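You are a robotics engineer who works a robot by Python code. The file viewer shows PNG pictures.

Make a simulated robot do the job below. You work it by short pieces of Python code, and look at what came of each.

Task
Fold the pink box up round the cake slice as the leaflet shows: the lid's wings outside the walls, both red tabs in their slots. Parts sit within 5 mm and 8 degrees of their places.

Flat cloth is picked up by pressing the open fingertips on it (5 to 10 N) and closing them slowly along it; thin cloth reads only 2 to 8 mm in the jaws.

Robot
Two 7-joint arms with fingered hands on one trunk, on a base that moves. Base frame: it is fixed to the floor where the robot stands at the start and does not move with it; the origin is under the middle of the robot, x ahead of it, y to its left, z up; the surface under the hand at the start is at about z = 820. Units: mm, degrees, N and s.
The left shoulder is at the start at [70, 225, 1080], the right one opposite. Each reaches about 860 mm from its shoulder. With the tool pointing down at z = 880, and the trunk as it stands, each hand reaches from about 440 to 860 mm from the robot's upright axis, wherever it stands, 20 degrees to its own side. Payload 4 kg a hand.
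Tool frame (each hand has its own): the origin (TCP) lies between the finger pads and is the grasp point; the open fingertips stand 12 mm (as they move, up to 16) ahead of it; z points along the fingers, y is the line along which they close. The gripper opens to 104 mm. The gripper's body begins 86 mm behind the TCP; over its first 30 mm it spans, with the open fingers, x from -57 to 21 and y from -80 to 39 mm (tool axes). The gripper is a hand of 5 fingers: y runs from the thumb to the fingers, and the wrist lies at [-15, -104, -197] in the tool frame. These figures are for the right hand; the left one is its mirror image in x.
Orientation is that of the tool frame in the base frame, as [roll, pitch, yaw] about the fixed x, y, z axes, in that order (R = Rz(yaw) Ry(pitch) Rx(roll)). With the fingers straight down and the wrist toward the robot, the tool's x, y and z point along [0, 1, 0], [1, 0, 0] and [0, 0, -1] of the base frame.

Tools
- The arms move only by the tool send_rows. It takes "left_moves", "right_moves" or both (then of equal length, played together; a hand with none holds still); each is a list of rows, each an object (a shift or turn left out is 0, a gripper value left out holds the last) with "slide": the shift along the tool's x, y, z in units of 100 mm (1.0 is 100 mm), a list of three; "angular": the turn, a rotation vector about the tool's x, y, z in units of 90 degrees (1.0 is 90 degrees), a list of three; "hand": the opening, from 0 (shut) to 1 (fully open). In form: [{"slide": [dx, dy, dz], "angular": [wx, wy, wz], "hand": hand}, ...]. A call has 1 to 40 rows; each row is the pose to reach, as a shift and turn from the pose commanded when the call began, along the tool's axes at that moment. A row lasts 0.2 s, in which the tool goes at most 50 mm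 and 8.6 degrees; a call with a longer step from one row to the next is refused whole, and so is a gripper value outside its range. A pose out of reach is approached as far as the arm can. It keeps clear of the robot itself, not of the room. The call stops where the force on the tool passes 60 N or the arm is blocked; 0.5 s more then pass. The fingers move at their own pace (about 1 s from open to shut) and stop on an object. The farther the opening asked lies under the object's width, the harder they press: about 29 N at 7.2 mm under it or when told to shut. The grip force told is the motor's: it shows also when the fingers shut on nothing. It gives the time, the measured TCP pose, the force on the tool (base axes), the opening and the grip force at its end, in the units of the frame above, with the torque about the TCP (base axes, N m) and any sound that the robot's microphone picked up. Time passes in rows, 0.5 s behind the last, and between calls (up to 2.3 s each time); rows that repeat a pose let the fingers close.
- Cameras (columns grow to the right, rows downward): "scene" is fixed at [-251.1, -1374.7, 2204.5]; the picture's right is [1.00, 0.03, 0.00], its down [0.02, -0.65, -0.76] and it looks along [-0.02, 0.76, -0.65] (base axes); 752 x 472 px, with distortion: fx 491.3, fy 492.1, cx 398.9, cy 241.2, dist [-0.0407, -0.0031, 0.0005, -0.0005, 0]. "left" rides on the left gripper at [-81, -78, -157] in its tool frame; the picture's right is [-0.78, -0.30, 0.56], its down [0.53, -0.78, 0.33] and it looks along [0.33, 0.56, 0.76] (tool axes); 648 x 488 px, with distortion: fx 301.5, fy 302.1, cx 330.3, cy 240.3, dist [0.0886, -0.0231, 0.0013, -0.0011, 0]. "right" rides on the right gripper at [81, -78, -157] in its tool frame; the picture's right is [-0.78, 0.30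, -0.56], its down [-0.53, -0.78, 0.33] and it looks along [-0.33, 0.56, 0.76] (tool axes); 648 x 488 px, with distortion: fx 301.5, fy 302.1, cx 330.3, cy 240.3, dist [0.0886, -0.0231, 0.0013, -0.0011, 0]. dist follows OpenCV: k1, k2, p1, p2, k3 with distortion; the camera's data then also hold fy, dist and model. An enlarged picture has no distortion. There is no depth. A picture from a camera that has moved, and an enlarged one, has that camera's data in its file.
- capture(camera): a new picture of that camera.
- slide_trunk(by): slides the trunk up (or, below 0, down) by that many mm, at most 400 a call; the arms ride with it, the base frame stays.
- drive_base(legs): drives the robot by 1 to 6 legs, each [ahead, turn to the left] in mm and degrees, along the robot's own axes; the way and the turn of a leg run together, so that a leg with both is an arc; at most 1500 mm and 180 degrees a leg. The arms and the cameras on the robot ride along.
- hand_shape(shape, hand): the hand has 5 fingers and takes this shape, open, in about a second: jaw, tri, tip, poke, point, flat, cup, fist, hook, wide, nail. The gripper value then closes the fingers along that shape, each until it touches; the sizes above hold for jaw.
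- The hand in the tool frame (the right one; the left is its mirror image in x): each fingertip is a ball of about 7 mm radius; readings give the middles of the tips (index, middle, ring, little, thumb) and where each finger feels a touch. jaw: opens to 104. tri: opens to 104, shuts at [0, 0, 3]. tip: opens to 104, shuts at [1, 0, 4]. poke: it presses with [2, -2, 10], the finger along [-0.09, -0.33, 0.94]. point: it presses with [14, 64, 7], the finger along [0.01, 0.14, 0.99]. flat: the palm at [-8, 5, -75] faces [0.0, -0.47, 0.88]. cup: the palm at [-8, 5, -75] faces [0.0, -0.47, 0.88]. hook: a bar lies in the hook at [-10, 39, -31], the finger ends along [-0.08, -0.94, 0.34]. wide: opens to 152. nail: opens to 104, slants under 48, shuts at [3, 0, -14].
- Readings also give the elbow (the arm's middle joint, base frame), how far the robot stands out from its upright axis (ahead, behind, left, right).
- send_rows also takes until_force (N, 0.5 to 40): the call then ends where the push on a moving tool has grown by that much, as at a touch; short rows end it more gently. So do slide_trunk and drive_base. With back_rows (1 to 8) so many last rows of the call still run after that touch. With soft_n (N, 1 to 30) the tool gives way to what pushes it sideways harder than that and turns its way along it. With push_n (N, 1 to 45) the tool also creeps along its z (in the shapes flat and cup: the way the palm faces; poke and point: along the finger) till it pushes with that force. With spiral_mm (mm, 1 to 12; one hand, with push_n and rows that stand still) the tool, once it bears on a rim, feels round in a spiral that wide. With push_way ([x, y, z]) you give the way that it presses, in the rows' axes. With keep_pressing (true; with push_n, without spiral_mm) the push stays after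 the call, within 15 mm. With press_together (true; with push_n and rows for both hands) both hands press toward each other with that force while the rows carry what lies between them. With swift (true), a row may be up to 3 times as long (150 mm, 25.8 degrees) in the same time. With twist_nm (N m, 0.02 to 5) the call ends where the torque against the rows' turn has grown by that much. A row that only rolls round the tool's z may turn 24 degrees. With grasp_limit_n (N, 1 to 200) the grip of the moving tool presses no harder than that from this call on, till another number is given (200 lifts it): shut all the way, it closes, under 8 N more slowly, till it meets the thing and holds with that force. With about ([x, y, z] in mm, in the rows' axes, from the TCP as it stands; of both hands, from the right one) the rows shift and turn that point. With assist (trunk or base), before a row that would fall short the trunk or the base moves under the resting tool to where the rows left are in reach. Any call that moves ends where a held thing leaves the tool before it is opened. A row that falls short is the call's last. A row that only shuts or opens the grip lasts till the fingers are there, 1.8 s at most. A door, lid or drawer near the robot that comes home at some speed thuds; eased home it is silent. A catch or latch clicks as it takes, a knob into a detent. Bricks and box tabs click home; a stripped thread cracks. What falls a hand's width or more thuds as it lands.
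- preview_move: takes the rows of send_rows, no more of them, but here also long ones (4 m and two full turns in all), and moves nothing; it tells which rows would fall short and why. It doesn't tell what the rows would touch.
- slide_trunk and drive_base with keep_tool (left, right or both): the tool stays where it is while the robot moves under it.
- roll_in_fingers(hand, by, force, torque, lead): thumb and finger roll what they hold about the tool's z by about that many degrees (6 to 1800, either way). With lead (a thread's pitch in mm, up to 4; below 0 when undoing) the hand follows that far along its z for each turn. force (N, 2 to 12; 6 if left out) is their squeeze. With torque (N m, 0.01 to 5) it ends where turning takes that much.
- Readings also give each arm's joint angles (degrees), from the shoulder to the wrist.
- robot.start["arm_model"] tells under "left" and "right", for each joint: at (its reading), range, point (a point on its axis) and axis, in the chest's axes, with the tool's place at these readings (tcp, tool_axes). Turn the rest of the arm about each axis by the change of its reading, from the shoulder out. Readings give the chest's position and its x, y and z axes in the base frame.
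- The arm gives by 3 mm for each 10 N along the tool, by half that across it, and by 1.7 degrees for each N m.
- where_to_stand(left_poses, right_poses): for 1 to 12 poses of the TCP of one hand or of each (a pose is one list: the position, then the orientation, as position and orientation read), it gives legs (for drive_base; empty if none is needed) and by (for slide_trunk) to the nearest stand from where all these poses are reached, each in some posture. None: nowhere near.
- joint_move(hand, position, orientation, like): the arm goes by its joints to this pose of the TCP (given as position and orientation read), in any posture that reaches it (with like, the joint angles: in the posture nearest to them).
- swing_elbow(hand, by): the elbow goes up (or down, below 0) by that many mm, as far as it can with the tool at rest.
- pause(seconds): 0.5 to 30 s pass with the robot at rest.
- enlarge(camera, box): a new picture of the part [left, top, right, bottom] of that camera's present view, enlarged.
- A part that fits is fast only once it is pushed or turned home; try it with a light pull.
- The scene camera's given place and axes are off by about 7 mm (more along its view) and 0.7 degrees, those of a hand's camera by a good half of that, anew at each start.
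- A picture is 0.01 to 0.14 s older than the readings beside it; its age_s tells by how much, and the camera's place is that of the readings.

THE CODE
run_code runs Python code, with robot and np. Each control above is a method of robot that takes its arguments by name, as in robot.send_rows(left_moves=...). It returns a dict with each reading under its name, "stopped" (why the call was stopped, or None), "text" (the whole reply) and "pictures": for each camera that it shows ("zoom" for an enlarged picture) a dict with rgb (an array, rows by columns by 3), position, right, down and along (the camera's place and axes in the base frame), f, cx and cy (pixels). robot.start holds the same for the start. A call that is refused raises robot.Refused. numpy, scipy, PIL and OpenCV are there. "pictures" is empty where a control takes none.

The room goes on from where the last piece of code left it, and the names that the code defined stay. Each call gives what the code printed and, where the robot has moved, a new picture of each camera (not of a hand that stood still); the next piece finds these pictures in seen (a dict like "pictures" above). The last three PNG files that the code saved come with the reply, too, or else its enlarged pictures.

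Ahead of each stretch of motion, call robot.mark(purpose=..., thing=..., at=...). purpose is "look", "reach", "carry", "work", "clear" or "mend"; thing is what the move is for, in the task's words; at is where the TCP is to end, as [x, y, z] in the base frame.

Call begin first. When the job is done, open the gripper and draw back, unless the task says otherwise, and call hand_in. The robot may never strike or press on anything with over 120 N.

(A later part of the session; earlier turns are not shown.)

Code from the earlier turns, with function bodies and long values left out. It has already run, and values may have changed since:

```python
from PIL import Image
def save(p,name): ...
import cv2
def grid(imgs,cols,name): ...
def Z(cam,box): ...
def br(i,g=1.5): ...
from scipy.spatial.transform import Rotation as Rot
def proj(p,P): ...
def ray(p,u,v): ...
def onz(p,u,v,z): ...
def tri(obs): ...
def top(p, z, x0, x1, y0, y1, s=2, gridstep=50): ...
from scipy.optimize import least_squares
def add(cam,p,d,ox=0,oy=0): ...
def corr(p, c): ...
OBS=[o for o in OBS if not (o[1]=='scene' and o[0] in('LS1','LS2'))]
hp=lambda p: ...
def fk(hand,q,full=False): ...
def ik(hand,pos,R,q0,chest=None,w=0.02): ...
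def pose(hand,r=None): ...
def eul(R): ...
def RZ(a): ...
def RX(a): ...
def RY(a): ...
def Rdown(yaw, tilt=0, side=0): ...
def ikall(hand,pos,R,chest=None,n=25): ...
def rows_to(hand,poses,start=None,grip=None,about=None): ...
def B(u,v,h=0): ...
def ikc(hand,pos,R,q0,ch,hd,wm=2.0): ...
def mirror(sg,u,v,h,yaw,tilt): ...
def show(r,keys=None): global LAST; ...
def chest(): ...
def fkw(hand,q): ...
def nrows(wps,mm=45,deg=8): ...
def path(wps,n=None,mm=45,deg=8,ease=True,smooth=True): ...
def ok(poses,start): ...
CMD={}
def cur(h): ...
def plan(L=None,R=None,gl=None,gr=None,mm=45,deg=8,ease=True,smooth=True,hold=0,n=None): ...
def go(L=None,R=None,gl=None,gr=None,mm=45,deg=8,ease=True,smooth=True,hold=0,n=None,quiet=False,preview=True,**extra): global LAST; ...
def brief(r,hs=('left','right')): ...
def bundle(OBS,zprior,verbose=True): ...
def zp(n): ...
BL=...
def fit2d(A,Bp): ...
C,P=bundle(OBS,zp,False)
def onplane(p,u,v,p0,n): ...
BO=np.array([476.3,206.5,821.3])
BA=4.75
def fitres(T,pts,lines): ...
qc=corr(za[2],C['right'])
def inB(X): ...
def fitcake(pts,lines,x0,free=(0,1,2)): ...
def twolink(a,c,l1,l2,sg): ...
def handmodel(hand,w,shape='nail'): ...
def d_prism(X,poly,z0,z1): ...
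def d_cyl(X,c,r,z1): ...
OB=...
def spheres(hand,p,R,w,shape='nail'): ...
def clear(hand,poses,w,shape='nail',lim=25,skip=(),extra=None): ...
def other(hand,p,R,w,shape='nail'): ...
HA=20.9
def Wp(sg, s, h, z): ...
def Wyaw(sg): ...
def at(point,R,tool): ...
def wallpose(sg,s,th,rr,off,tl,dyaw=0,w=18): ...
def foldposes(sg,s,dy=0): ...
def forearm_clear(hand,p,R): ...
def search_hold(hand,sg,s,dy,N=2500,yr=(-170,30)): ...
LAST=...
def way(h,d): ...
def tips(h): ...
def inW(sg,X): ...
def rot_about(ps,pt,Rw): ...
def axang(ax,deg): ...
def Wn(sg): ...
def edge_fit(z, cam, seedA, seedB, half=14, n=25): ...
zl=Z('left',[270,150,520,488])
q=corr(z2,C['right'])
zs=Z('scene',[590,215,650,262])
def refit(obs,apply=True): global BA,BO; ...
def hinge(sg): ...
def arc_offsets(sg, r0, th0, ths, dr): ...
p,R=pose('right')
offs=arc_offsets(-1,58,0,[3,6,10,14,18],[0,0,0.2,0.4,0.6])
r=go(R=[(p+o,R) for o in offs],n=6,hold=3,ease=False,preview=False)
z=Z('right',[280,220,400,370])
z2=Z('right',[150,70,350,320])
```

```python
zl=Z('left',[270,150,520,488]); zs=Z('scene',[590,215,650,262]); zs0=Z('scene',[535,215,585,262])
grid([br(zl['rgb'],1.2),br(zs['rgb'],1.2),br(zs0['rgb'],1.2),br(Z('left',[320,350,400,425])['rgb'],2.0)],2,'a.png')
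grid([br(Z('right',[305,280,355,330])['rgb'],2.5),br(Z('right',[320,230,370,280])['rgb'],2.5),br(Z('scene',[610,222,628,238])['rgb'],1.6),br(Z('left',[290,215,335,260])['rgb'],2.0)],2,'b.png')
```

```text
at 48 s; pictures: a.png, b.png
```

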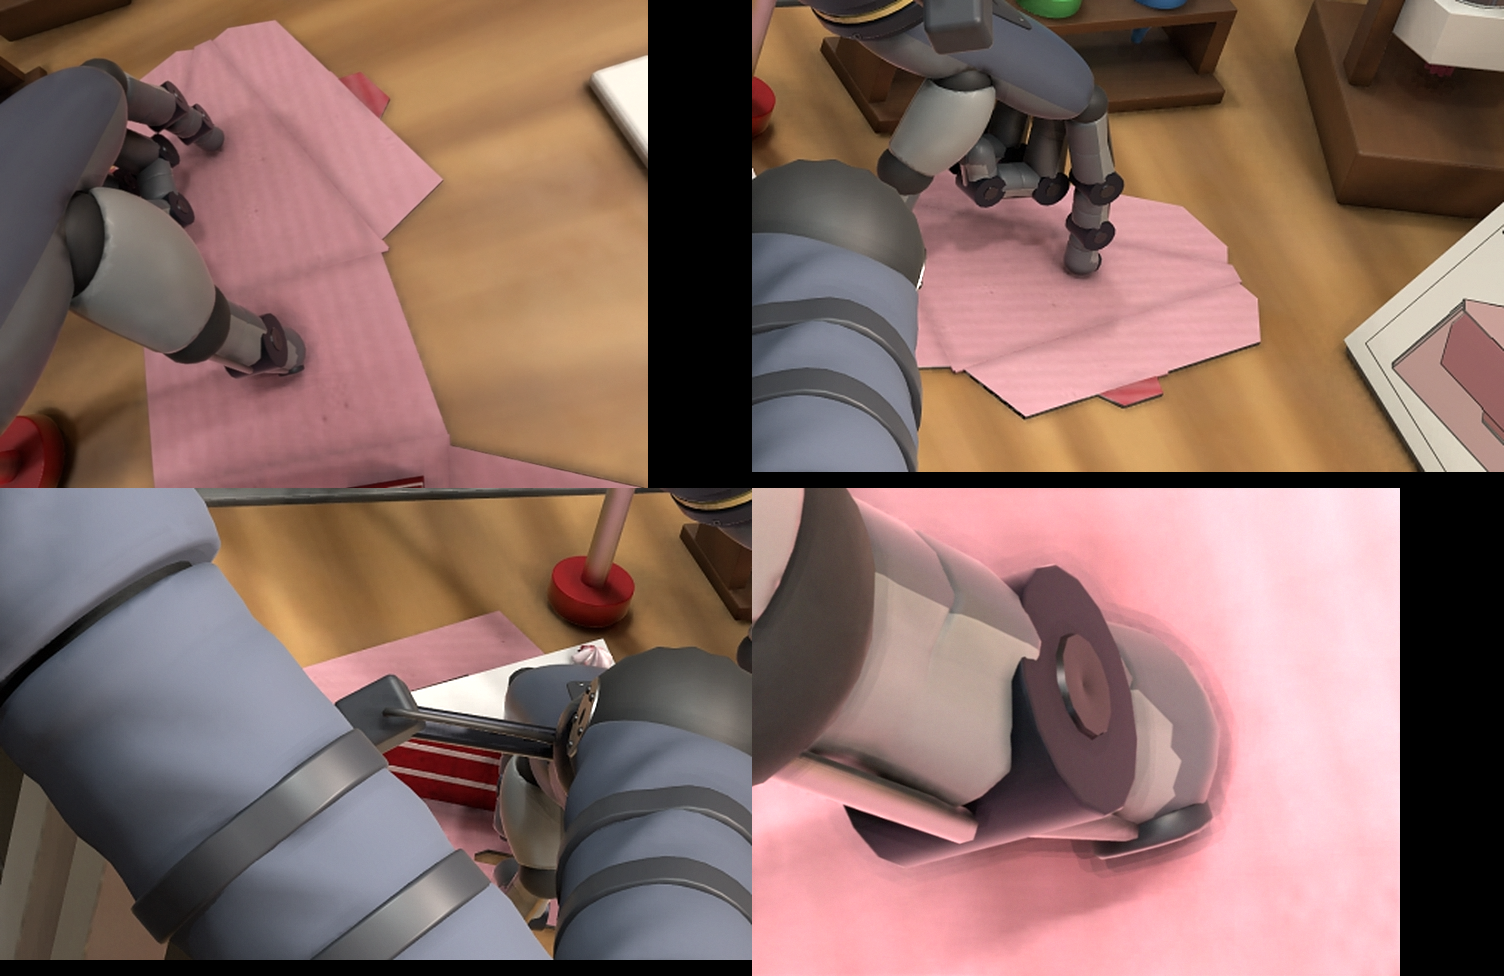

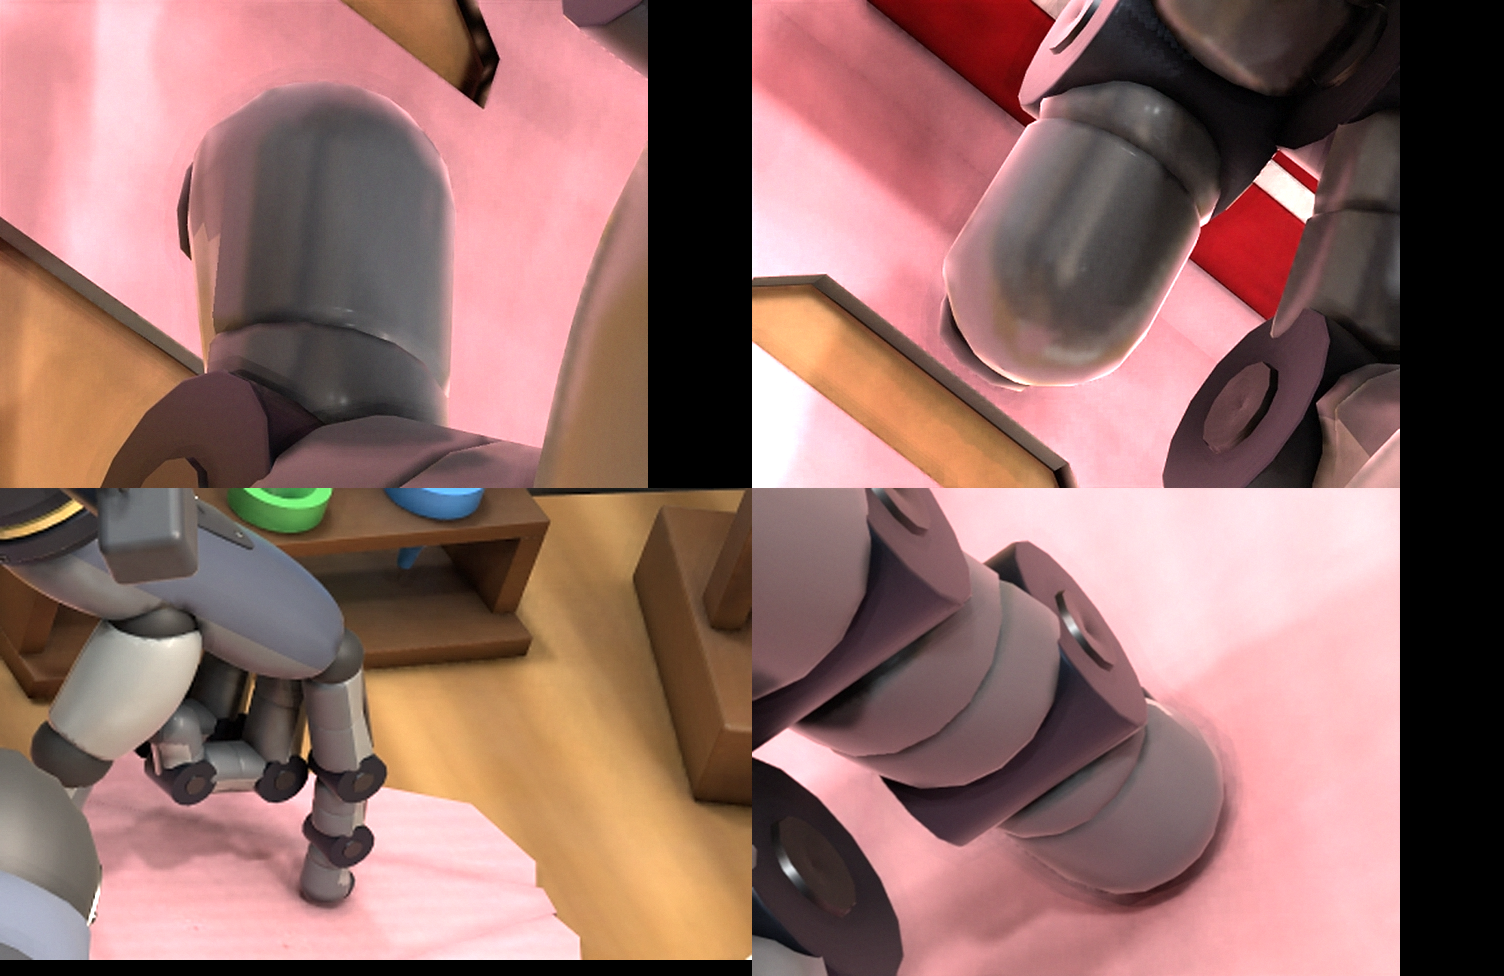

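```python
EP=[]  # (epoch,name,cam,pic,u,v)
for o in OBS:
    if o[0][0] not in 'cd' and o[0][:2] not in('Fb','ap'): EP.append((0,)+o)
def adde(e,cam,p,d,ox=0,oy=0):
    for k,(u,v) in d.items(): EP.append((e,k,cam,p,u-ox,v-oy))
adde(1,'left',zl,dict(RGfo=(274,21),RGbo=(442,180),LidR=(387,250),RWbh=(450,445),RT2=(390,98),RT3=(361,71),RGch=(229,29)))
adde(1,'scene',zs,dict(RGfo=(1260,343),RGbo=(1025,416),LidR=(954,372),LGfo=(1180,206),RT3=(1162,394)),752)
adde(1,'scene',zs0,dict(LWbo=(499,611)),0,488)
adde(1,'right',z2,dict(LWfo=(925,61),RWfo=(846,301),LWbo=(1192,144)),648)
adde(1,'right',z,dict(RS6=(225,143),RS1=(346,233)))
adde(0,'right',{k:v for k,v in qc.items()} if False else None,{})
zt=[Z('right',[305,280,355,330]),Z('right',[320,230,370,280]),Z('left',[290,215,335,260])]
FT=[('right',zt[0],322,211,tips('right')[4]),('right',zt[1],298,281,tips('right')[0]),('left',zt[2],370,300,tips('left')[0])]
def sym(n):
    if n in('LidL','TipL'): return n,1
    if n in('LidR','TipR'): return n[:-1]+'L',-1
    return 'L'+n[1:],(1 if n[0]=='L' else -1)
def calib(EP,FT,poses0):
    keys=sorted({sym(o[1])[0] for o in EP}); cams=['scene','left','right']; eps=sorted({o[0] for o in EP})
    vk=lambda c,p:(c,)+tuple(np.round(p['position'],1))
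    views=sorted({vk(o[2],o[3]) for o in EP if o[2]!='scene'}); nv=len(views); b=18+6*nv; b2=b+3*len(eps)
    sh0=[]
    for k in keys:
        o=[o for o in EP if sym(o[1])[0]==k][0]; t=poses0[o[0]]; X=RZ(-t[2])@(onz(corr(o[3],C[o[2]]),o[4],o[5],822.2)-[t[0],t[1],0]); sh0+=[X[0],abs(X[1])]
    x0=np.r_[np.concatenate([C[c] for c in cams]),np.zeros(6*nv),np.concatenate([poses0[e] for e in eps]),sh0]
    groups={}
    for i,o in enumerate(EP): groups.setdefault(id(o[3]),[]).append(i)
    idx=np.array([keys.index(sym(o[1])[0]) for o in EP]); sg=np.array([sym(o[1])[1] for o in EP]); uv=np.array([o[4:6] for o in EP],float)
    def f(x):
        sh=x[b2:].reshape(-1,2); r=np.zeros((len(EP),2))
        for g in groups.values():
            o=EP[g[0]]; c=x[6*cams.index(o[2]):][:6].copy(); t=x[b+3*eps.index(o[0]):][:3]
            if o[2]!='scene': c+=x[18+6*views.index(vk(o[2],o[3])):][:6]
            q=corr(o[3],c); X=np.c_[sh[idx[g],0],sh[idx[g],1]*sg[g],np.zeros(len(g))]@RZ(t[2]).T+[t[0],t[1],822.2]
            r[g]=(proj(q,X)-uv[g])*np.linalg.norm(X-q['position'],axis=1)[:,None]/q['f']/0.4
        rf=[]
        for c,p,u,v,X in FT:
            q=corr(p,x[6*cams.index(c):][:6]); rf+=list((proj(q,X)[0]-[u,v])*np.linalg.norm(X-q['position'])/q['f']/0.9)
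        return np.r_[r.ravel(),rf,x[:18]/([5,5,9,.45,.45,.45]+[2.5,2.5,4,.3,.3,.3]*2),x[18:b]/([.5,.5,.5,.06,.06,.06]*nv),(sh[keys.index('LidL'),0]-60.9)/0.1]
    s=least_squares(f,x0,loss='soft_l1',f_scale=2); x=s.x
    Cn={c:x[6*i:6*i+6] for i,c in enumerate(cams)}
    for c in Cn: print(c,Cn[c].round(2))
    res=np.linalg.norm(s.fun[:2*len(EP)].reshape(-1,2)*0.4,axis=1); print('rms',res.mean().round(2),[(EP[i][:3],res[i].round(1)) for i in np.argsort(-res)[:6]], 'tips',(s.fun[2*len(EP):][:2*len(FT)]*.9).round(1))
    print(x[18:b].reshape(-1,6)[:,:3].round(1).tolist())
    return Cn,{e:x[b+3*i:b+3*i+3] for i,e in enumerate(eps)},{k:x[b2+2*i:b2+2*i+2] for i,k in enumerate(keys)}
C,PO,SH=calib(EP,FT,{0:np.array([476.3,206.5,4.75]),1:np.array([476.5,212,2.5])})
print(PO); print({k:v.round(1).tolist() for k,v in SH.items()})
```

```text
scene [ 0.46 -0.33 16.51 -0.28 -0.18  0.61]
left [-1.04 -5.06 -1.87 -0.02  0.25 -0.01]
right [-1.39  4.21 -3.08 -0.13  0.15 -0.32]
rms 0.38 [((0, 'TipL', 'scene'), np.float64(1.3)), ((0, 'LT4', 'left'), np.float64(1.2)), ((0, 'LT2', 'scene'), np.float64(1.1)), ((1, 'LGfo', 'scene'), np.float64(1.0)), ((1, 'RT3', 'left'), np.float64(0.9)), ((0, 'LT2', 'right'), np.float64(0.9))] tips [-2.2  0.2 -1.  -1.3  0.1  0.1]
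[[-0.8, 0.2, -0.5], [0.9, -0.3, 0.2], [-0.1, -0.1, 0.3], [-0.1, 0.0, -0.0], [0.8, -0.2, -0.0], [0.2, 0.4, -0.3], [-0.0, 0.2, 0.2]]
{0: array([476.57013845, 206.60540743,   4.61960929]), 1: array([477.73241132, 211.07809179,   2.8927077 ])}
{'LGbh': [65.1, 55.7], 'LGbo': [80.4, 85.4], 'LGch': [202.9, 17.0], 'LGfh': [198.1, 6.6], 'LGfo': [193.6, 43.4], 'LS1': [-47.7, 64.9], 'LS2': [-46.1, 60.7], 'LS3': [-49.3, 54.8], 'LS4': [-71.9, 46.3], 'LS5': [-78.0, 49.3], 'LS6': [-79.4, 53.0], 'LT1': [115.0, 73.1], 'LT2': [122.9, 80.5], 'LT3': [141.4, 73.5], 'LT4': [142.6, 63.2], 'LWbh': [-1.8, 53.6], 'LWbo': [-22.0, 107.1], 'LWfo': [-158.4, 56.2], 'LidL': [60.9, 56.8], 'TipL': [200.3, 5.3]}
at 48 s; pictures: 133_zoom.png, 134_zoom.png, 135_zoom.png
```

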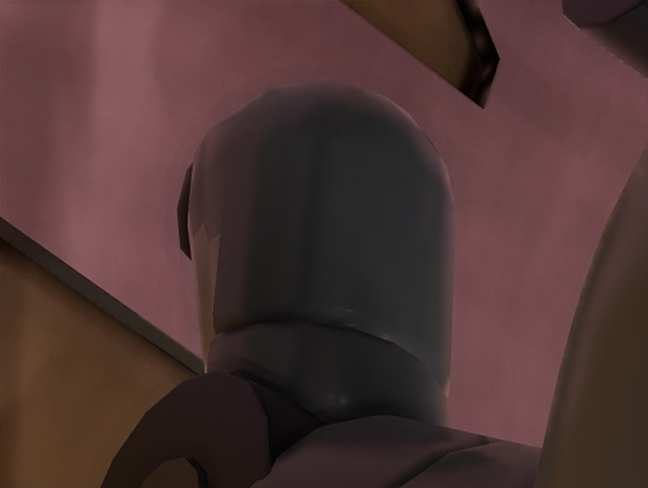

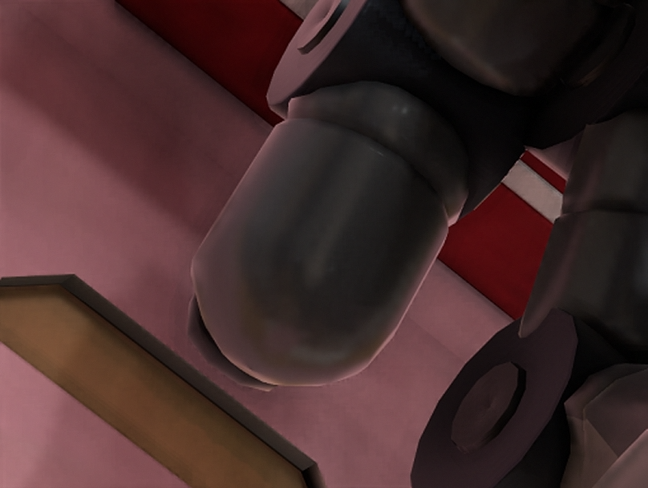

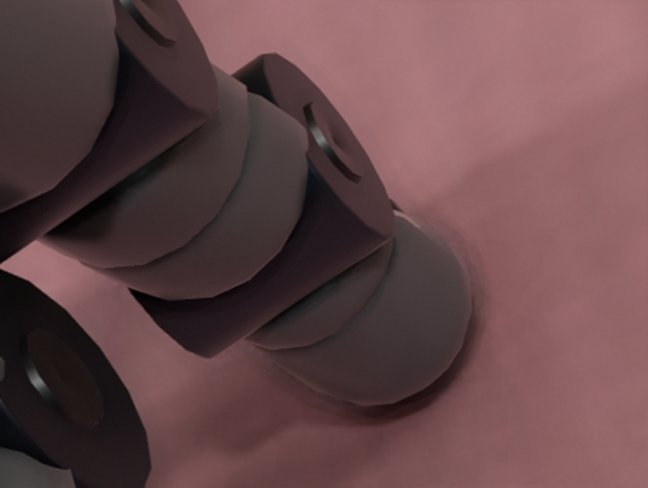

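```python
for k,v in SH.items():
    BL[k]=(v[0],v[1]); BL[k[:-1]+'R' if k in('LidL','TipL') else 'R'+k[1:]]=(v[0],-v[1])
BO=np.array([PO[1][0],PO[1][1],822.2]); BA=PO[1][2]
print(inW(-1,B(*BL['RWbo'])),inW(-1,B(*BL['RWfo'])),inW(-1,B(*BL['RWbh'])))
def cornerpose(sg,d,z,dy=0):
    c=Wp(sg,2,56.9,0); inward=Wp(sg,2+.7071,56.9-.7071,0)-c
    R=Rdown(Wyaw(sg)+sg*45+dy); return at(c+d*inward+[0,0,z],R,(1.5*-sg,0,-14.6))
exL=other('left',*pose('left'),88)
cp=cornerpose(-1,10,6.2); print(cp[0],clear('right',[cp],40,lim=50,extra=exL))
h0,hx=hinge(-1)
for th in(10,20,30):
    ps=rot_about(cp,h0,axang(hx,th)); print(th,ps[0].round(),clear('right',[ps],25,lim=50,extra=exL))
    print('  no lean',clear('right',[(ps[0],cp[1])],25,lim=50,extra=exL))
print(seen['left']['position'] if 'left' in seen else None)
```

```text
[ 1.9 56.8  0. ] [147.5  57.9   0. ] [ 2.1 -0.4  0. ]
[457.14299167 110.52715087 813.8       ] {'table': (0.8, 'indextip', 0), 'cake': (35.5, 'index3', 0), 'board': (11.5, 'thumb2', 0)}
10 [457. 110. 823.] {'table': (7.0, 'indextip', 0), 'cake': (29.9, 'palm', 0), 'board': (23.8, 'thumb2', 0), 'otherhand': (31.2, 'base', 0)}
  no lean {'table': (9.7, 'indextip', 0), 'cake': (36.0, 'index3', 0), 'board': (17.4, 'thumb2', 0)}
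20 [457. 111. 832.] {'table': (12.3, 'index3', 0), 'cake': (22.1, 'palm', 0), 'board': (36.9, 'thumbtip', 0), 'otherhand': (7.4, 'base', 0)}
  no lean {'table': (18.7, 'indextip', 0), 'cake': (35.2, 'index3', 0), 'board': (24.5, 'thumb2', 0), 'otherhand': (49.6, 'base', 0)}
30 [458. 113. 840.] {'table': (15.4, 'index3', 0), 'cake': (15.8, 'palm', 0), 'board': (47.1, 'thumbtip', 0), 'otherhand': (-9.1, 'base', 0)}
  no lean {'table': (27.2, 'indextip', 0), 'cake': (33.2, 'index3', 0), 'board': (32.8, 'thumb2', 0), 'otherhand': (43.0, 'palm', 0)}
[ 494.8  152.7 1002.8]
at 48 s; pictures: none, as the robot has not moved
```

```python
CMD.pop('right',None)
cp=cornerpose(-1,10,6.2)
Rw=[(cp[0]+[-8,0,16],cp[1]@RZ(-8)),(cp[0]+[0,0,3],cp[1])]
kw,Pp=plan(None,Rw,gr=[16,24,40,40]); print(clear('right',Pp['right'],[16,24,40,40],lim=30,extra=exL))
robot.mark(purpose='mend',thing='right side wall of the pink box',at=cp[0].round(1).tolist())
r=go(R=Rw,gr=[16,24,40,40],quiet=True)
p,R=cur('right')
r=go(R=[(p-[0,0,2],R)],n=1,hold=3,preview=False,push_n=3,push_way=way('right',[0,0,-1]))
print('thumb',inW(-1,tips('right')[4]),'index',inW(-1,tips('right')[0]))
z=Z('right',[270,200,420,400]); zl=Z('left',[450,330,648,488]); grid([br(z['rgb'],1.8),br(zl['rgb'],1.8)],2,'a.png')
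```

```text
{'table': (3.8, 'indextip', 8), 'cake': (4.8, 'index2', 0), 'board': (12.9, 'thumb2', 8)}
time: 51.4 | right_position: [458.2, 110.2, 812.8] | right_orientation: [179.7, 0.1, 116.9] | right_wrist_force: [0.1, -0.2, 3.8] | right_mean force: [0.39, -0.54, 1.89] | right_torque: [0.01, -0.03, -0.01] | right_grip_width: 41.0 | right_grip_force: 0.1 | right_fingertips: [[1.1, 26.9, -14.2], [-9.2, -3.5, -46.8], [-25.4, -7.6, -54.9], [-35.9, -8.2, -62.2], [1.2, -28.6, -15.4]] | right_touch: [[5.0, 22.8, -6.8], -, -, -, [-0.1, -26.9, -6.6]] | right_joint angles: [38.9, 43.3, -68.7, 120.4, 22.6, -68.7, 52.2] | right joints allow a turn about the tool's z of: [60.0, -190.0]
thumb [28.  70.3  5.8] index [-11.3  31.2   4.9]
at 51 s; pictures: scene, right, a.png
```

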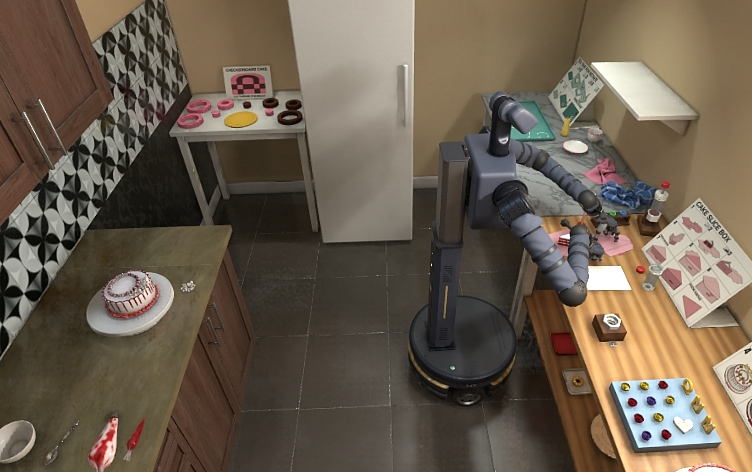

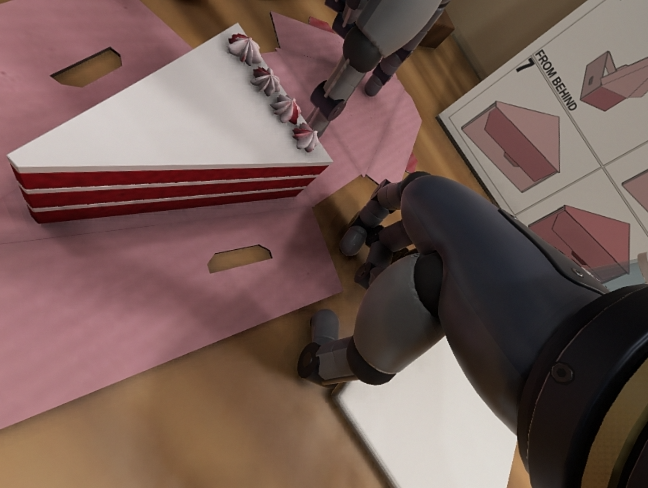

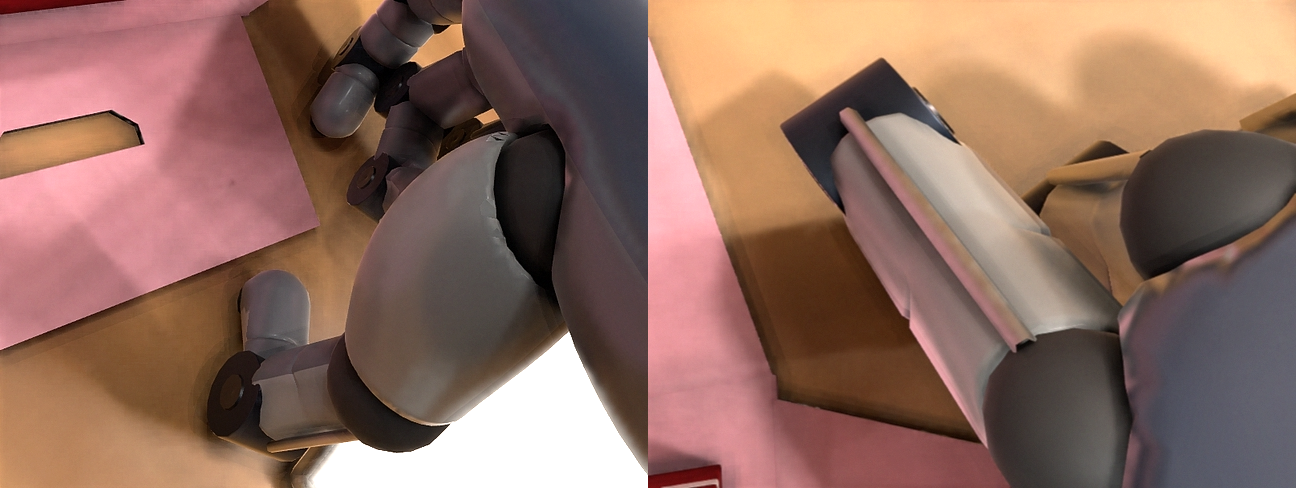

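```python
p,R=cur('right')
robot.mark(purpose='work',thing='right side wall of the pink box',at=p.round(1).tolist())
r=go(R=[(p,R)],n=1,hold=3,gr=0,preview=False,push_n=3,push_way=way('right',[0,0,-1]),grasp_limit_n=5)
print('thumb',inW(-1,tips('right')[4]),'index',inW(-1,tips('right')[0]))
z=Z('right',[290,230,390,340]); Image.fromarray(br(z['rgb'],2)).save('a.png')
```

```text
time: 52.7 | right_position: [460.5, 110.3, 813.2] | right_orientation: [179.7, 0.0, 116.9] | right_wrist_force: [4.0, 0.3, 2.9] | right_mean force: [0.69, 0.37, 3.34] | right_torque: [0.05, -0.01, -0.02] | right_grip_width: 22.3 | right_grip_force: 3.0 | right_fingertips: [[3.4, 13.8, -13.7], [-9.2, -3.5, -46.8], [-25.4, -7.6, -54.9], [-35.9, -8.2, -62.2], [1.9, -22.4, -14.4]] | right_touch: [[6.3, 12.5, -7.0], -, -, -, -] | right_joint angles: [39.0, 43.2, -68.7, 120.3, 22.6, -68.7, 52.2] | right joints allow a turn about the tool's z of: [60.0, -190.0]
thumb [22.  64.6  5.3] index [-2.6 38.   4.8]
at 53 s; pictures: scene, right, a.png
```

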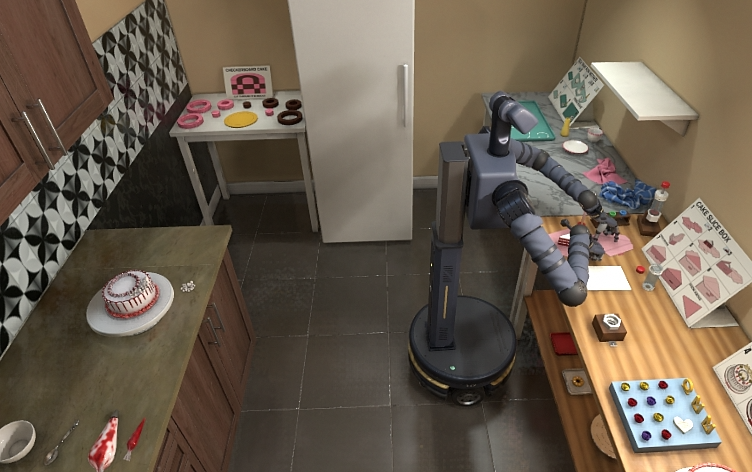

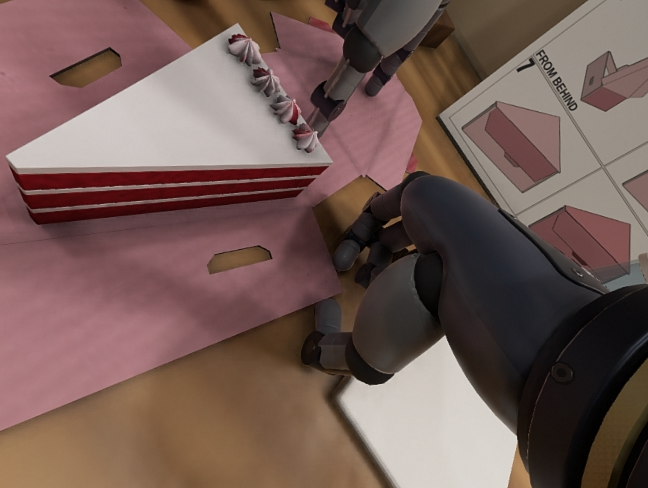

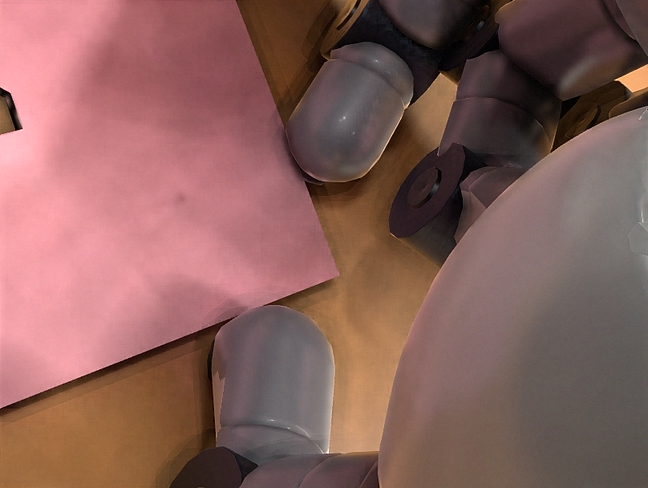

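```python
p,R=cur('right')
r=go(R=[(p,R)],n=1,hold=5,preview=False,push_n=3,push_way=way('right',[0,0,-1]))
print('thumb',inW(-1,tips('right')[4]),'index',inW(-1,tips('right')[0]))
z=Z('right',[290,230,390,340]); Image.fromarray(br(z['rgb'],2)).save('a.png')
```

```text
time: 54.4 | right_position: [459.6, 111.0, 812.4] | right_orientation: [179.7, 0.1, 116.9] | right_wrist_force: [1.4, -1.6, 2.5] | right_mean force: [1.05, -1.84, 3.44] | right_torque: [0.07, -0.02, 0.03] | right_grip_width: 19.0 | right_grip_force: 5.0 | right_fingertips: [[3.4, 13.8, -13.7], [-8.8, -2.7, -56.9], [-25.0, -6.2, -63.3], [-37.2, -5.8, -69.6], [2.2, -19.7, -14.7]] | right_touch: [[6.8, 12.5, -7.3], -, -, -, [6.7, -15.4, -7.7]] | right_joint angles: [38.9, 43.3, -68.7, 120.3, 22.7, -68.7, 52.1] | right joints allow a turn about the tool's z of: [60.0, -190.0]
thumb [21.3 62.1  4.8] index [-1.5 37.5  4. ]
at 54 s; pictures: scene, a.png
```

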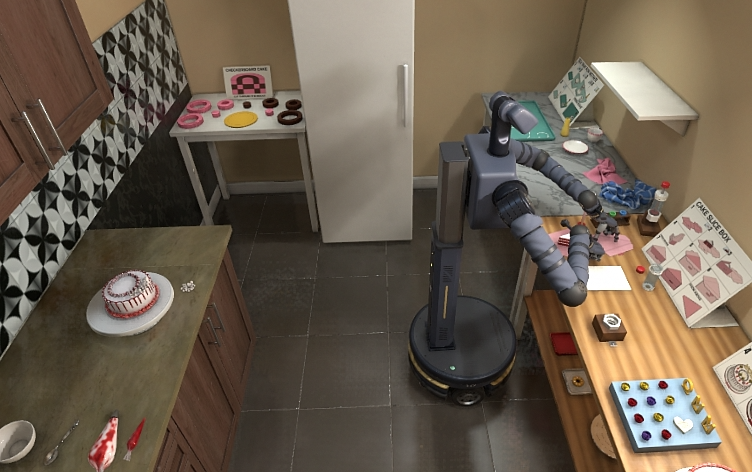

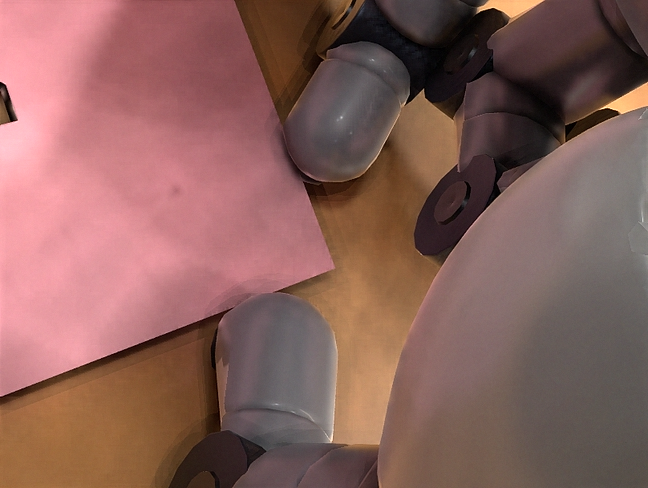

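```python
p,R=pose('right'); CMD.pop('right',None)
h0,hx=hinge(-1)
print(rot_about((p,R),h0,axang(hx,12))[0]-p)
ws=[rot_about((p+[0,0,0.8],R),h0,axang(hx,th)) for th in(3,6,9,12)]
robot.mark(purpose='work',thing='right side wall of the pink box',at=ws[-1][0].round(1).tolist())
r=go(R=ws,n=4,hold=3,ease=False,preview=False)
print(r['stopped'],'thumb',inW(-1,tips('right')[4]),'index',inW(-1,tips('right')[0]))
z=Z('right',[290,230,390,340]); Image.fromarray(br(z['rgb'],2)).save('a.png')
```

```text
[-0.22999454 -0.70754399 10.52144078]
time: 56.0 | right_position: [460.6, 109.5, 823.3] | right_orientation: [-171.7, 8.2, 117.4] | right_wrist_force: [4.1, -0.2, -1.0] | right_mean force: [1.83, -1.04, -1.23] | right_torque: [0.0, 0.03, -0.06] | right_grip_width: 4.3 | right_grip_force: 5.6 | right_fingertips: [[4.5, 8.2, -12.6], [-8.8, -2.7, -56.9], [-24.7, -5.1, -64.2], [-36.6, -6.1, -69.5], [3.3, -12.5, -16.1]] | right_touch: [[7.1, 3.9, -7.9], -, -, -, -] | right_joint angles: [45.3, 36.6, -70.7, 117.7, 27.5, -84.3, 48.4] | right joints allow a turn about the tool's z of: [40.0, -170.0] | stopped in row 6 (right hand): the held thing left the tool; the commanded pose is now the measured one
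stopped in row 6 (right hand): the held thing left the tool; the commanded pose is now the measured one thumb [15.6 53.9 18.2] index [ 1.8 39.4 11.6]
at 56 s; pictures: scene, right, a.png
```

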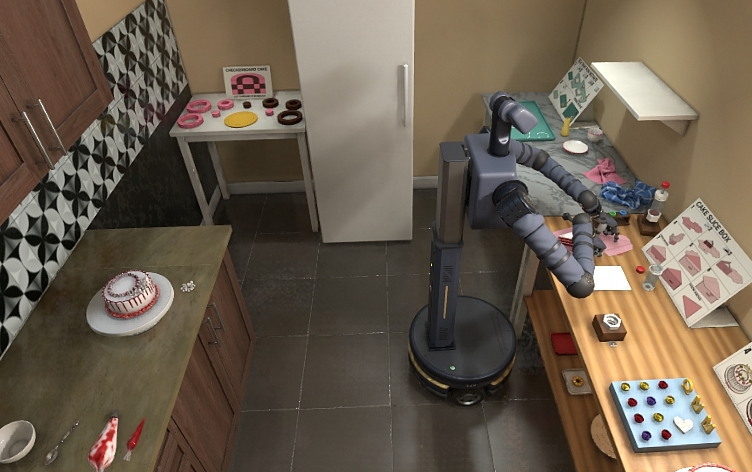

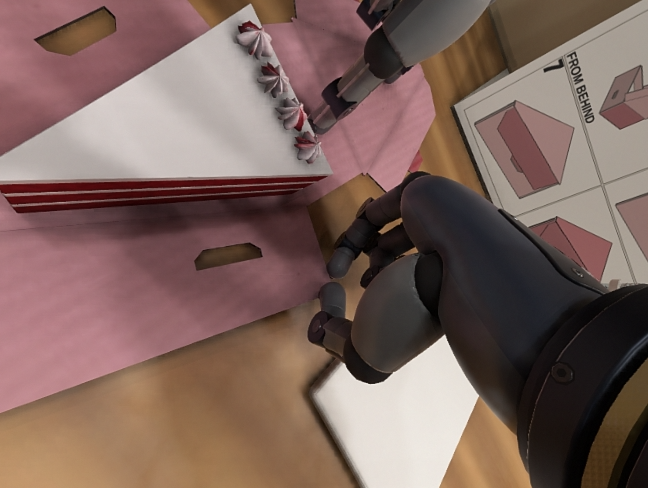

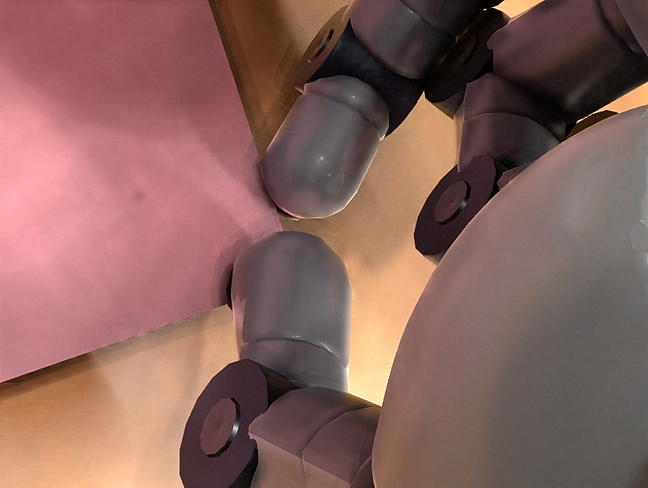

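```python
def touch(h):
    p,R=pose(h); T=LAST.get(h+'_touch'); return T
print(LAST['right_touch'])
p,R=pose('right'); print('index touch',inW(-1,p+R@np.array([7.1,3.9,-7.9])))
za=[Z('right',[170,170,350,320]),Z('right',[0,0,330,430]),Z('left',[270,150,520,488])]
grid([br(z['rgb'],1.5) for z in za],2,'a.png')
```

```text
[[7.1, 3.9, -7.9], None, None, None, None]
index touch [ 6.6 41.6  7.3]
at 56 s; pictures: a.png
```

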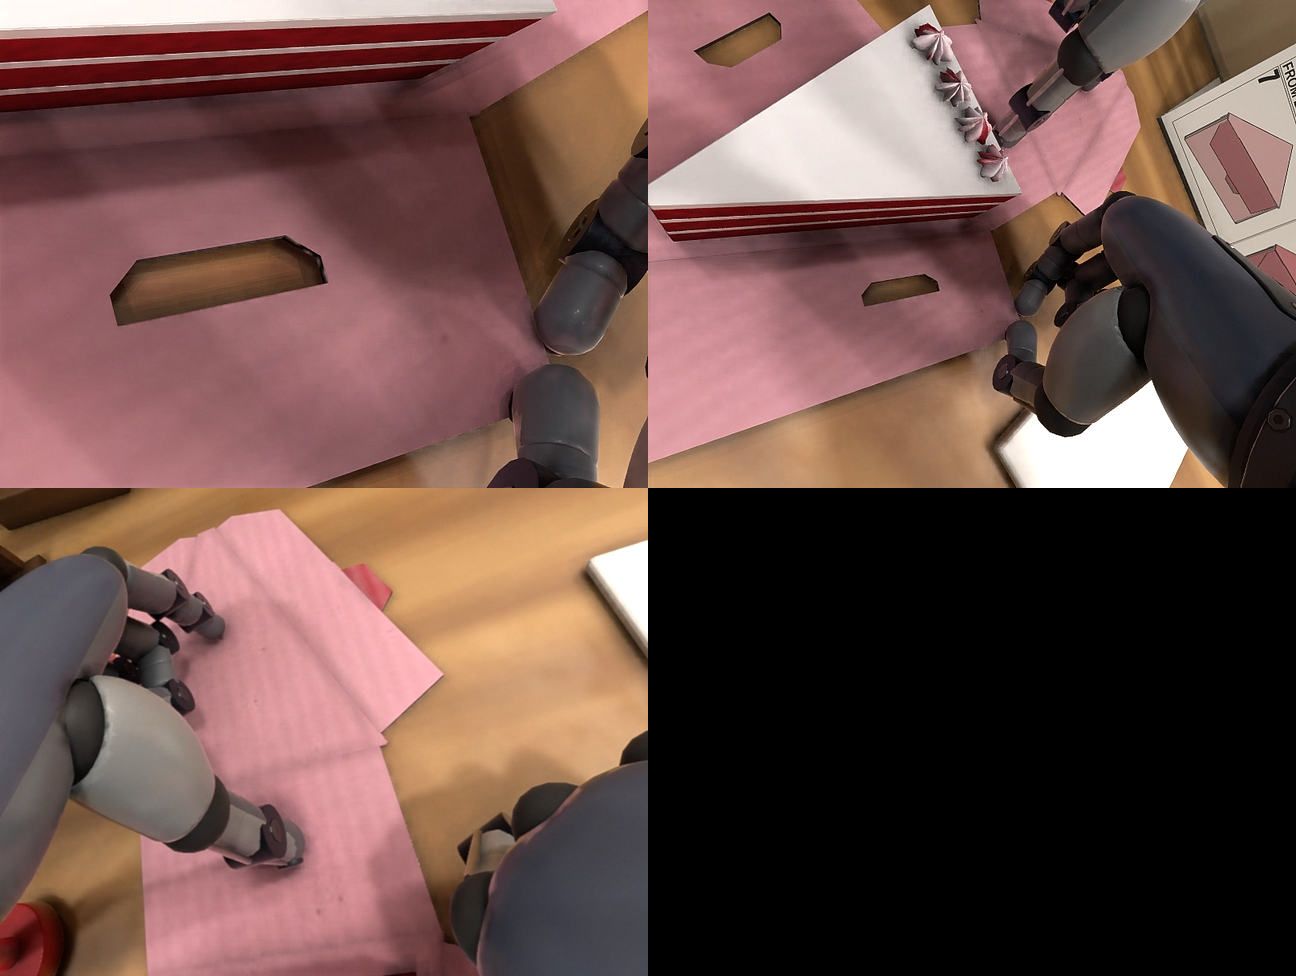

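```python
TH=2.2; HZ=-1.1
def Hm(p,d,deg):
    Rm=axang(d,deg); M=np.eye(4); M[:3,:3]=Rm; M[:3,3]=np.array(p)-Rm@np.array(p); return M
HL={'W':((0,54.4),(-138.5,1.7)),'G':((60.9,56.8),(200.3,5.3)),'T':((115.0,73.3),(142.6,63.1))}
def panels(st):
    M={}; F=np.eye(4); F[:3,:3]=RZ(st['yaw'])@RY(st.get('pitch',0))@RX(st.get('roll',0)); F[:3,3]=[st['x'],st['y'],822.2+st.get('dz',0)]; M['F']=F
    M['B']=F@Hm((0,0,HZ),(0,-1,0),st['B']); M['D']=M['B']@Hm((60.9,0,HZ),(0,-1,0),st['D'])
    for S,sg in(('L',1),('R',-1)):
        def hm(k,deg):
            a,b=np.array(HL[k][0])*[1,sg],np.array(HL[k][1])*[1,sg]; d=np.r_[b-a,0]
            if d[0]*sg<0: d=-d
            return Hm((*a,HZ),d,deg)
        M[S+'W']=F@hm('W',st[S+'W']); M[S+'G']=M['D']@hm('G',st[S+'G']); M[S+'T']=M[S+'G']@hm('T',st[S+'T'])
    return M
BL.update(apexL=(-138.5,1.7),apexR=(-138.5,-1.7),FbL=(0,54.4),FbR=(0,-54.4),BkL=(60.9,54.4),BkR=(60.9,-54.4),LWfh=(-138.0,1.9),RWfh=(-138.0,-1.9))
def panel_of(n):
    if n[:3] in('Lid','Tip'): return 'D'
    if n[:2] in('Fb','ap'): return 'F'
    if n[:2]=='Bk': return 'B'
    return n[0]+{'W':'W','S':'W','G':'G','T':'T'}[n[1]]
def PT(M,n):
    o=n.endswith('_'); n=n.rstrip('_'); return (M[panel_of(n)]@np.array([*BL[n],-TH if o else 0,1]))[:3]
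ST=dict(x=BO[0],y=BO[1],yaw=BA,B=0,D=0,LW=0,RW=10,LG=0,RG=0,LT=0,RT=0)
def fitbox(obs,free,apply=True):
    global BO,BA
    pts=[];lines=[]
    for z_,cam,d,ox,oy in obs:
        q=corr(z_,C[cam])
        for k,uv in (d.items() if isinstance(d,dict) else d):
            uv=(uv[0]-ox,uv[1]-oy)
            (lines.append((q,*k.split('-'),uv)) if '-' in k else pts.append((q,k,uv)))
    def f(x):
        M=panels({**ST,**dict(zip(free,x))}); return fitres(lambda n:PT(M,n),pts,lines)
    s=least_squares(f,[ST.get(k,0) for k in free],loss='soft_l1')
    try: sd=np.sqrt(np.diag(np.linalg.inv(s.jac.T@s.jac)))*0.6
    except Exception: sd=np.zeros(len(free))
    print({k:f'{v:.1f}±{e:.1f}' for k,v,e in zip(free,s.x,sd)},'res',s.fun.round(1).tolist())
    if apply:
        ST.update(zip(free,s.x)); BO=np.array([ST['x'],ST['y'],822.2]); BA=ST['yaw']
fitbox([(za[0],'right',[('RS6',(118,325)),('RS1',(328,282)),('RS3',(287,235)),('RS4',(137,260)),('RWbh',(470,117)),('RWbo-RWfo',(315,484)),('RWbo-RWfo',(500,420)),('RWbo-RWbh',(535,320))],0,0),
        (za[1],'right',[('LS6',(694,51)),('LS1',(768,12)),('LGbo',(978,0)),('RWbo-RWfo',(650,461))][:2]+[('RWbo-RWfo',(650,461))],648,0),
        (za[2],'left',dict(RGfo=(279,509),RGbo=(443,674),LidR=(387,744),RT2=(392,592)),0,488)],['x','y','yaw','RW'])
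```

```text
{'x': '476.4±0.2', 'y': '214.4±0.2', 'yaw': '1.0±0.1', 'RW': '12.1±1.3'} res [-0.4, -0.0, 0.0, 0.1, -0.3, 0.4, -0.5, 0.1, 0.1, 0.2, 0.3, 0.2, 1.6, 0.3, 0.2, 0.8, -0.8, 0.9, -1.1, -0.0, -0.1, 0.1, 0.2, 0.4, -0.5, -0.3]
at 56 s; pictures: none, as the robot has not moved
```

```python
p,R=pose('right'); CMD.pop('right',None)
ct=np.array([7.1,3.9,-7.9]); X=p+R@ct; print(inW(-1,X),inW(-1,tips('right')[4]),inW(-1,tips('right')[0]))
h0,hx=hinge(-1); exL=other('left',*pose('left'),88)
def wallplane_dist(sg,X,th):
    w=inW(sg,X); a=np.radians(th); return round(-w[1]*np.sin(a)+w[2]*np.cos(a),1), round(w[1]*np.cos(a)+w[2]*np.sin(a),1)
th_t=np.array(LAST['right_fingertips'][4]); ix_t=np.array(LAST['right_fingertips'][0])
print(wallplane_dist(-1,p+R@th_t,12),wallplane_dist(-1,p+R@ix_t,12),wallplane_dist(-1,X,12))
ws=[]
for dth,dt,ds in((6,6,-2),(12,11,-4),(18,16,-6),(24,21,-8)):
    Xn=h0+axang(hx,dth)@(X-h0)+hx*0.02*dth
    Rn=R@RX(dt)@RY(ds); ps=at(Xn,Rn,ct); ws.append(ps)
    print(dth,'thumb',wallplane_dist(-1,ps[0]+Rn@th_t,12+dth),'idx',wallplane_dist(-1,ps[0]+Rn@ix_t,12+dth),clear('right',[ps],5,lim=50,extra=exL), (Rn@[0,0,-1]).round(2))
```

```text
[ 1.2 43.8  7.3] [ 9.7 56.4 18.2] [-3.6 41.4 11.6]
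(np.float64(6.1), np.float64(58.9)) (np.float64(2.7), np.float64(43.0)) (np.float64(-2.0), np.float64(44.4))
6 thumb (np.float64(6.4), np.float64(58.9)) idx (np.float64(2.6), np.float64(42.9)) {'table': (12.0, 'index3', 0), 'cake': (30.6, 'palm', 0), 'board': (34.9, 'thumb2', 0), 'otherhand': (5.5, 'base', 0)} [0.14 0.27 0.95]
12 thumb (np.float64(6.4), np.float64(59.0)) idx (np.float64(2.4), np.float64(42.8)) {'table': (14.4, 'index3', 0), 'cake': (28.8, 'palm', 0), 'board': (41.2, 'thumbtip', 0), 'otherhand': (-10.3, 'base', 0)} [0.2  0.33 0.92]
18 thumb (np.float64(6.5), np.float64(59.2)) idx (np.float64(2.4), np.float64(42.7)) {'table': (16.7, 'index3', 0), 'cake': (27.5, 'palm', 0), 'board': (46.3, 'thumbtip', 0), 'otherhand': (-25.3, 'base', 0)} [0.26 0.39 0.88]
24 thumb (np.float64(6.4), np.float64(59.4)) idx (np.float64(2.3), np.float64(42.6)) {'table': (18.6, 'index3', 0), 'cake': (26.9, 'palm', 0), 'otherhand': (-37.6, 'base', 0)} [0.31 0.45 0.83]
at 56 s; pictures: none, as the robot has not moved
```

```python
from scipy.optimize import minimize
def wd(sg,X,th):
    b=RZ(-BA)@(np.array(X,float)-BO); c,sn=np.cos(np.radians(HA)),np.sin(np.radians(HA)); du,dv=b[0],sg*b[1]-54.7
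    h=-du*sn+dv*c; a=np.radians(th); return -h*np.sin(a)+b[2]*np.cos(a), h*np.cos(a)+b[2]*np.sin(a)
def mind(hand,ps,w,f,shape='nail'):
    n,Xs,r=spheres(hand,*ps,w,shape); return (f(Xs)-r).min()
ws=[]; x0=np.zeros(3)
for dth in(6,12,18,24):
    Xn=h0+axang(hx,dth)@(X-h0)+hx*0.02*dth
    mk=lambda x:at(Xn,Rot.from_rotvec(x,degrees=True).as_matrix()@R,ct)
    def cost(x):
        ps=mk(x); t=wd(-1,ps[0]+ps[1]@th_t,12+dth)[0]
        return 0.01*x@x+max(0,6.5-t)**2*5+max(0,14-mind('right',ps,5,exL['otherhand']))**2+max(0,8-mind('right',ps,5,OB['board']))**2+max(0,6-mind('right',ps,5,OB['table']))**2
    x0=minimize(cost,x0,method='Nelder-Mead',options=dict(xatol=.1,fatol=.01,initial_simplex=x0+np.r_[np.zeros((1,3)),5*np.eye(3)])).x; ps=mk(x0); ws.append(ps)
    print(dth,x0.round(),np.round(wd(-1,ps[0]+ps[1]@th_t,12+dth),1),np.round(wd(-1,ps[0]+ps[1]@ix_t,12+dth),1),clear('right',[ps],5,lim=50,extra=exL), (ps[1]@[0,0,-1]).round(2))
```

```text
6 [-1.  3.  2.] [ 5.4 59.6] [ 2.7 43. ] {'table': (12.5, 'indextip', 0), 'cake': (32.9, 'palm', 0), 'board': (32.1, 'thumb2', 0), 'otherhand': (13.3, 'base', 0)} [0.11 0.22 0.97]
12 [-14.  -4. -18.] [ 5.7 54.8] [ 3.  44.5] {'table': (18.4, 'indextip', 0), 'cake': (27.5, 'palm', 0), 'board': (44.3, 'thumbtip', 0), 'otherhand': (13.7, 'base', 0)} [0.1  0.4  0.91]
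18 [-28.  -3.  20.] [ 5.6 59.5] [ 3.8 41. ] {'table': (18.1, 'index3', 0), 'cake': (0.7, 'palm', 0), 'board': (47.2, 'thumb2', 0), 'otherhand': (13.5, 'wrist', 0)} [-0.14  0.63  0.77]
24 [-47.  -9.  29.] [ 5.7 58.6] [ 3.8 40.1] {'table': (17.0, 'index2', 0), 'cake': (-14.8, 'palm', 0), 'otherhand': (13.5, 'palm', 0)} [-0.34  0.78  0.52]
at 56 s; pictures: none, as the robot has not moved
```

```python
ws=[]
for dth,x in((4.5,[-1.5,1.5,0]),(9,[-5,1.5,-4])):
    Xn=h0+axang(hx,dth)@(X-h0)+hx*0.03*dth
    ps=at(Xn,Rot.from_rotvec(x,degrees=True).as_matrix()@R,ct); ws.append(ps)
    print(np.round(wd(-1,ps[0]+ps[1]@th_t,12+dth),1),clear('right',[ps],5,lim=50,extra=exL))
robot.mark(purpose='work',thing='right side wall of the pink box',at=ws[-1][0].round(1).tolist())
r=go(R=ws,n=4,hold=4,ease=False)
print('thumb',inW(-1,tips('right')[4]),'index',inW(-1,tips('right')[0]))
z=Z('right',[170,170,380,340]); Image.fromarray(br(z['rgb'],1.8)).save('a.png')
```

```text
[ 5.6 59.2] {'table': (11.7, 'indextip', 0), 'cake': (32.8, 'palm', 0), 'board': (31.3, 'thumb2', 0), 'otherhand': (16.8, 'base', 0)}
[ 5.3 58.6] {'table': (15.1, 'indextip', 0), 'cake': (31.6, 'palm', 0), 'board': (37.5, 'thumb2', 0), 'otherhand': (9.5, 'base', 0)}
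time: 56.8 | right_position: [460.7, 110.5, 824.0] | right_orientation: [-171.7, 8.2, 117.4] | right_wrist_force: [1.6, 0.3, -1.3] | right_torque: [-0.04, 0.01, -0.03] | right_grip_width: 0.1 | right_grip_force: 4.4 | right_fingertips: [[3.9, 4.6, -13.1], [-8.8, -2.7, -56.9], [-24.7, -5.1, -64.2], [-36.6, -6.1, -69.5], [2.1, -7.8, -17.3]] | right_touch: [[7.1, 0.1, -7.7], -, -, -, [3.0, -6.0, -11.0]] | right_joint angles: [45.3, 36.4, -70.7, 117.5, 27.5, -84.3, 48.4] | right joints allow a turn about the tool's z of: [40.0, -170.0] | stopped in row 2 (right hand): the held thing left the tool; the commanded pose is now the measured one
thumb [ 5.9 52.5 19.6] index [-1.3 43.4 13.4]
at 57 s; pictures: scene, right, a.png
```

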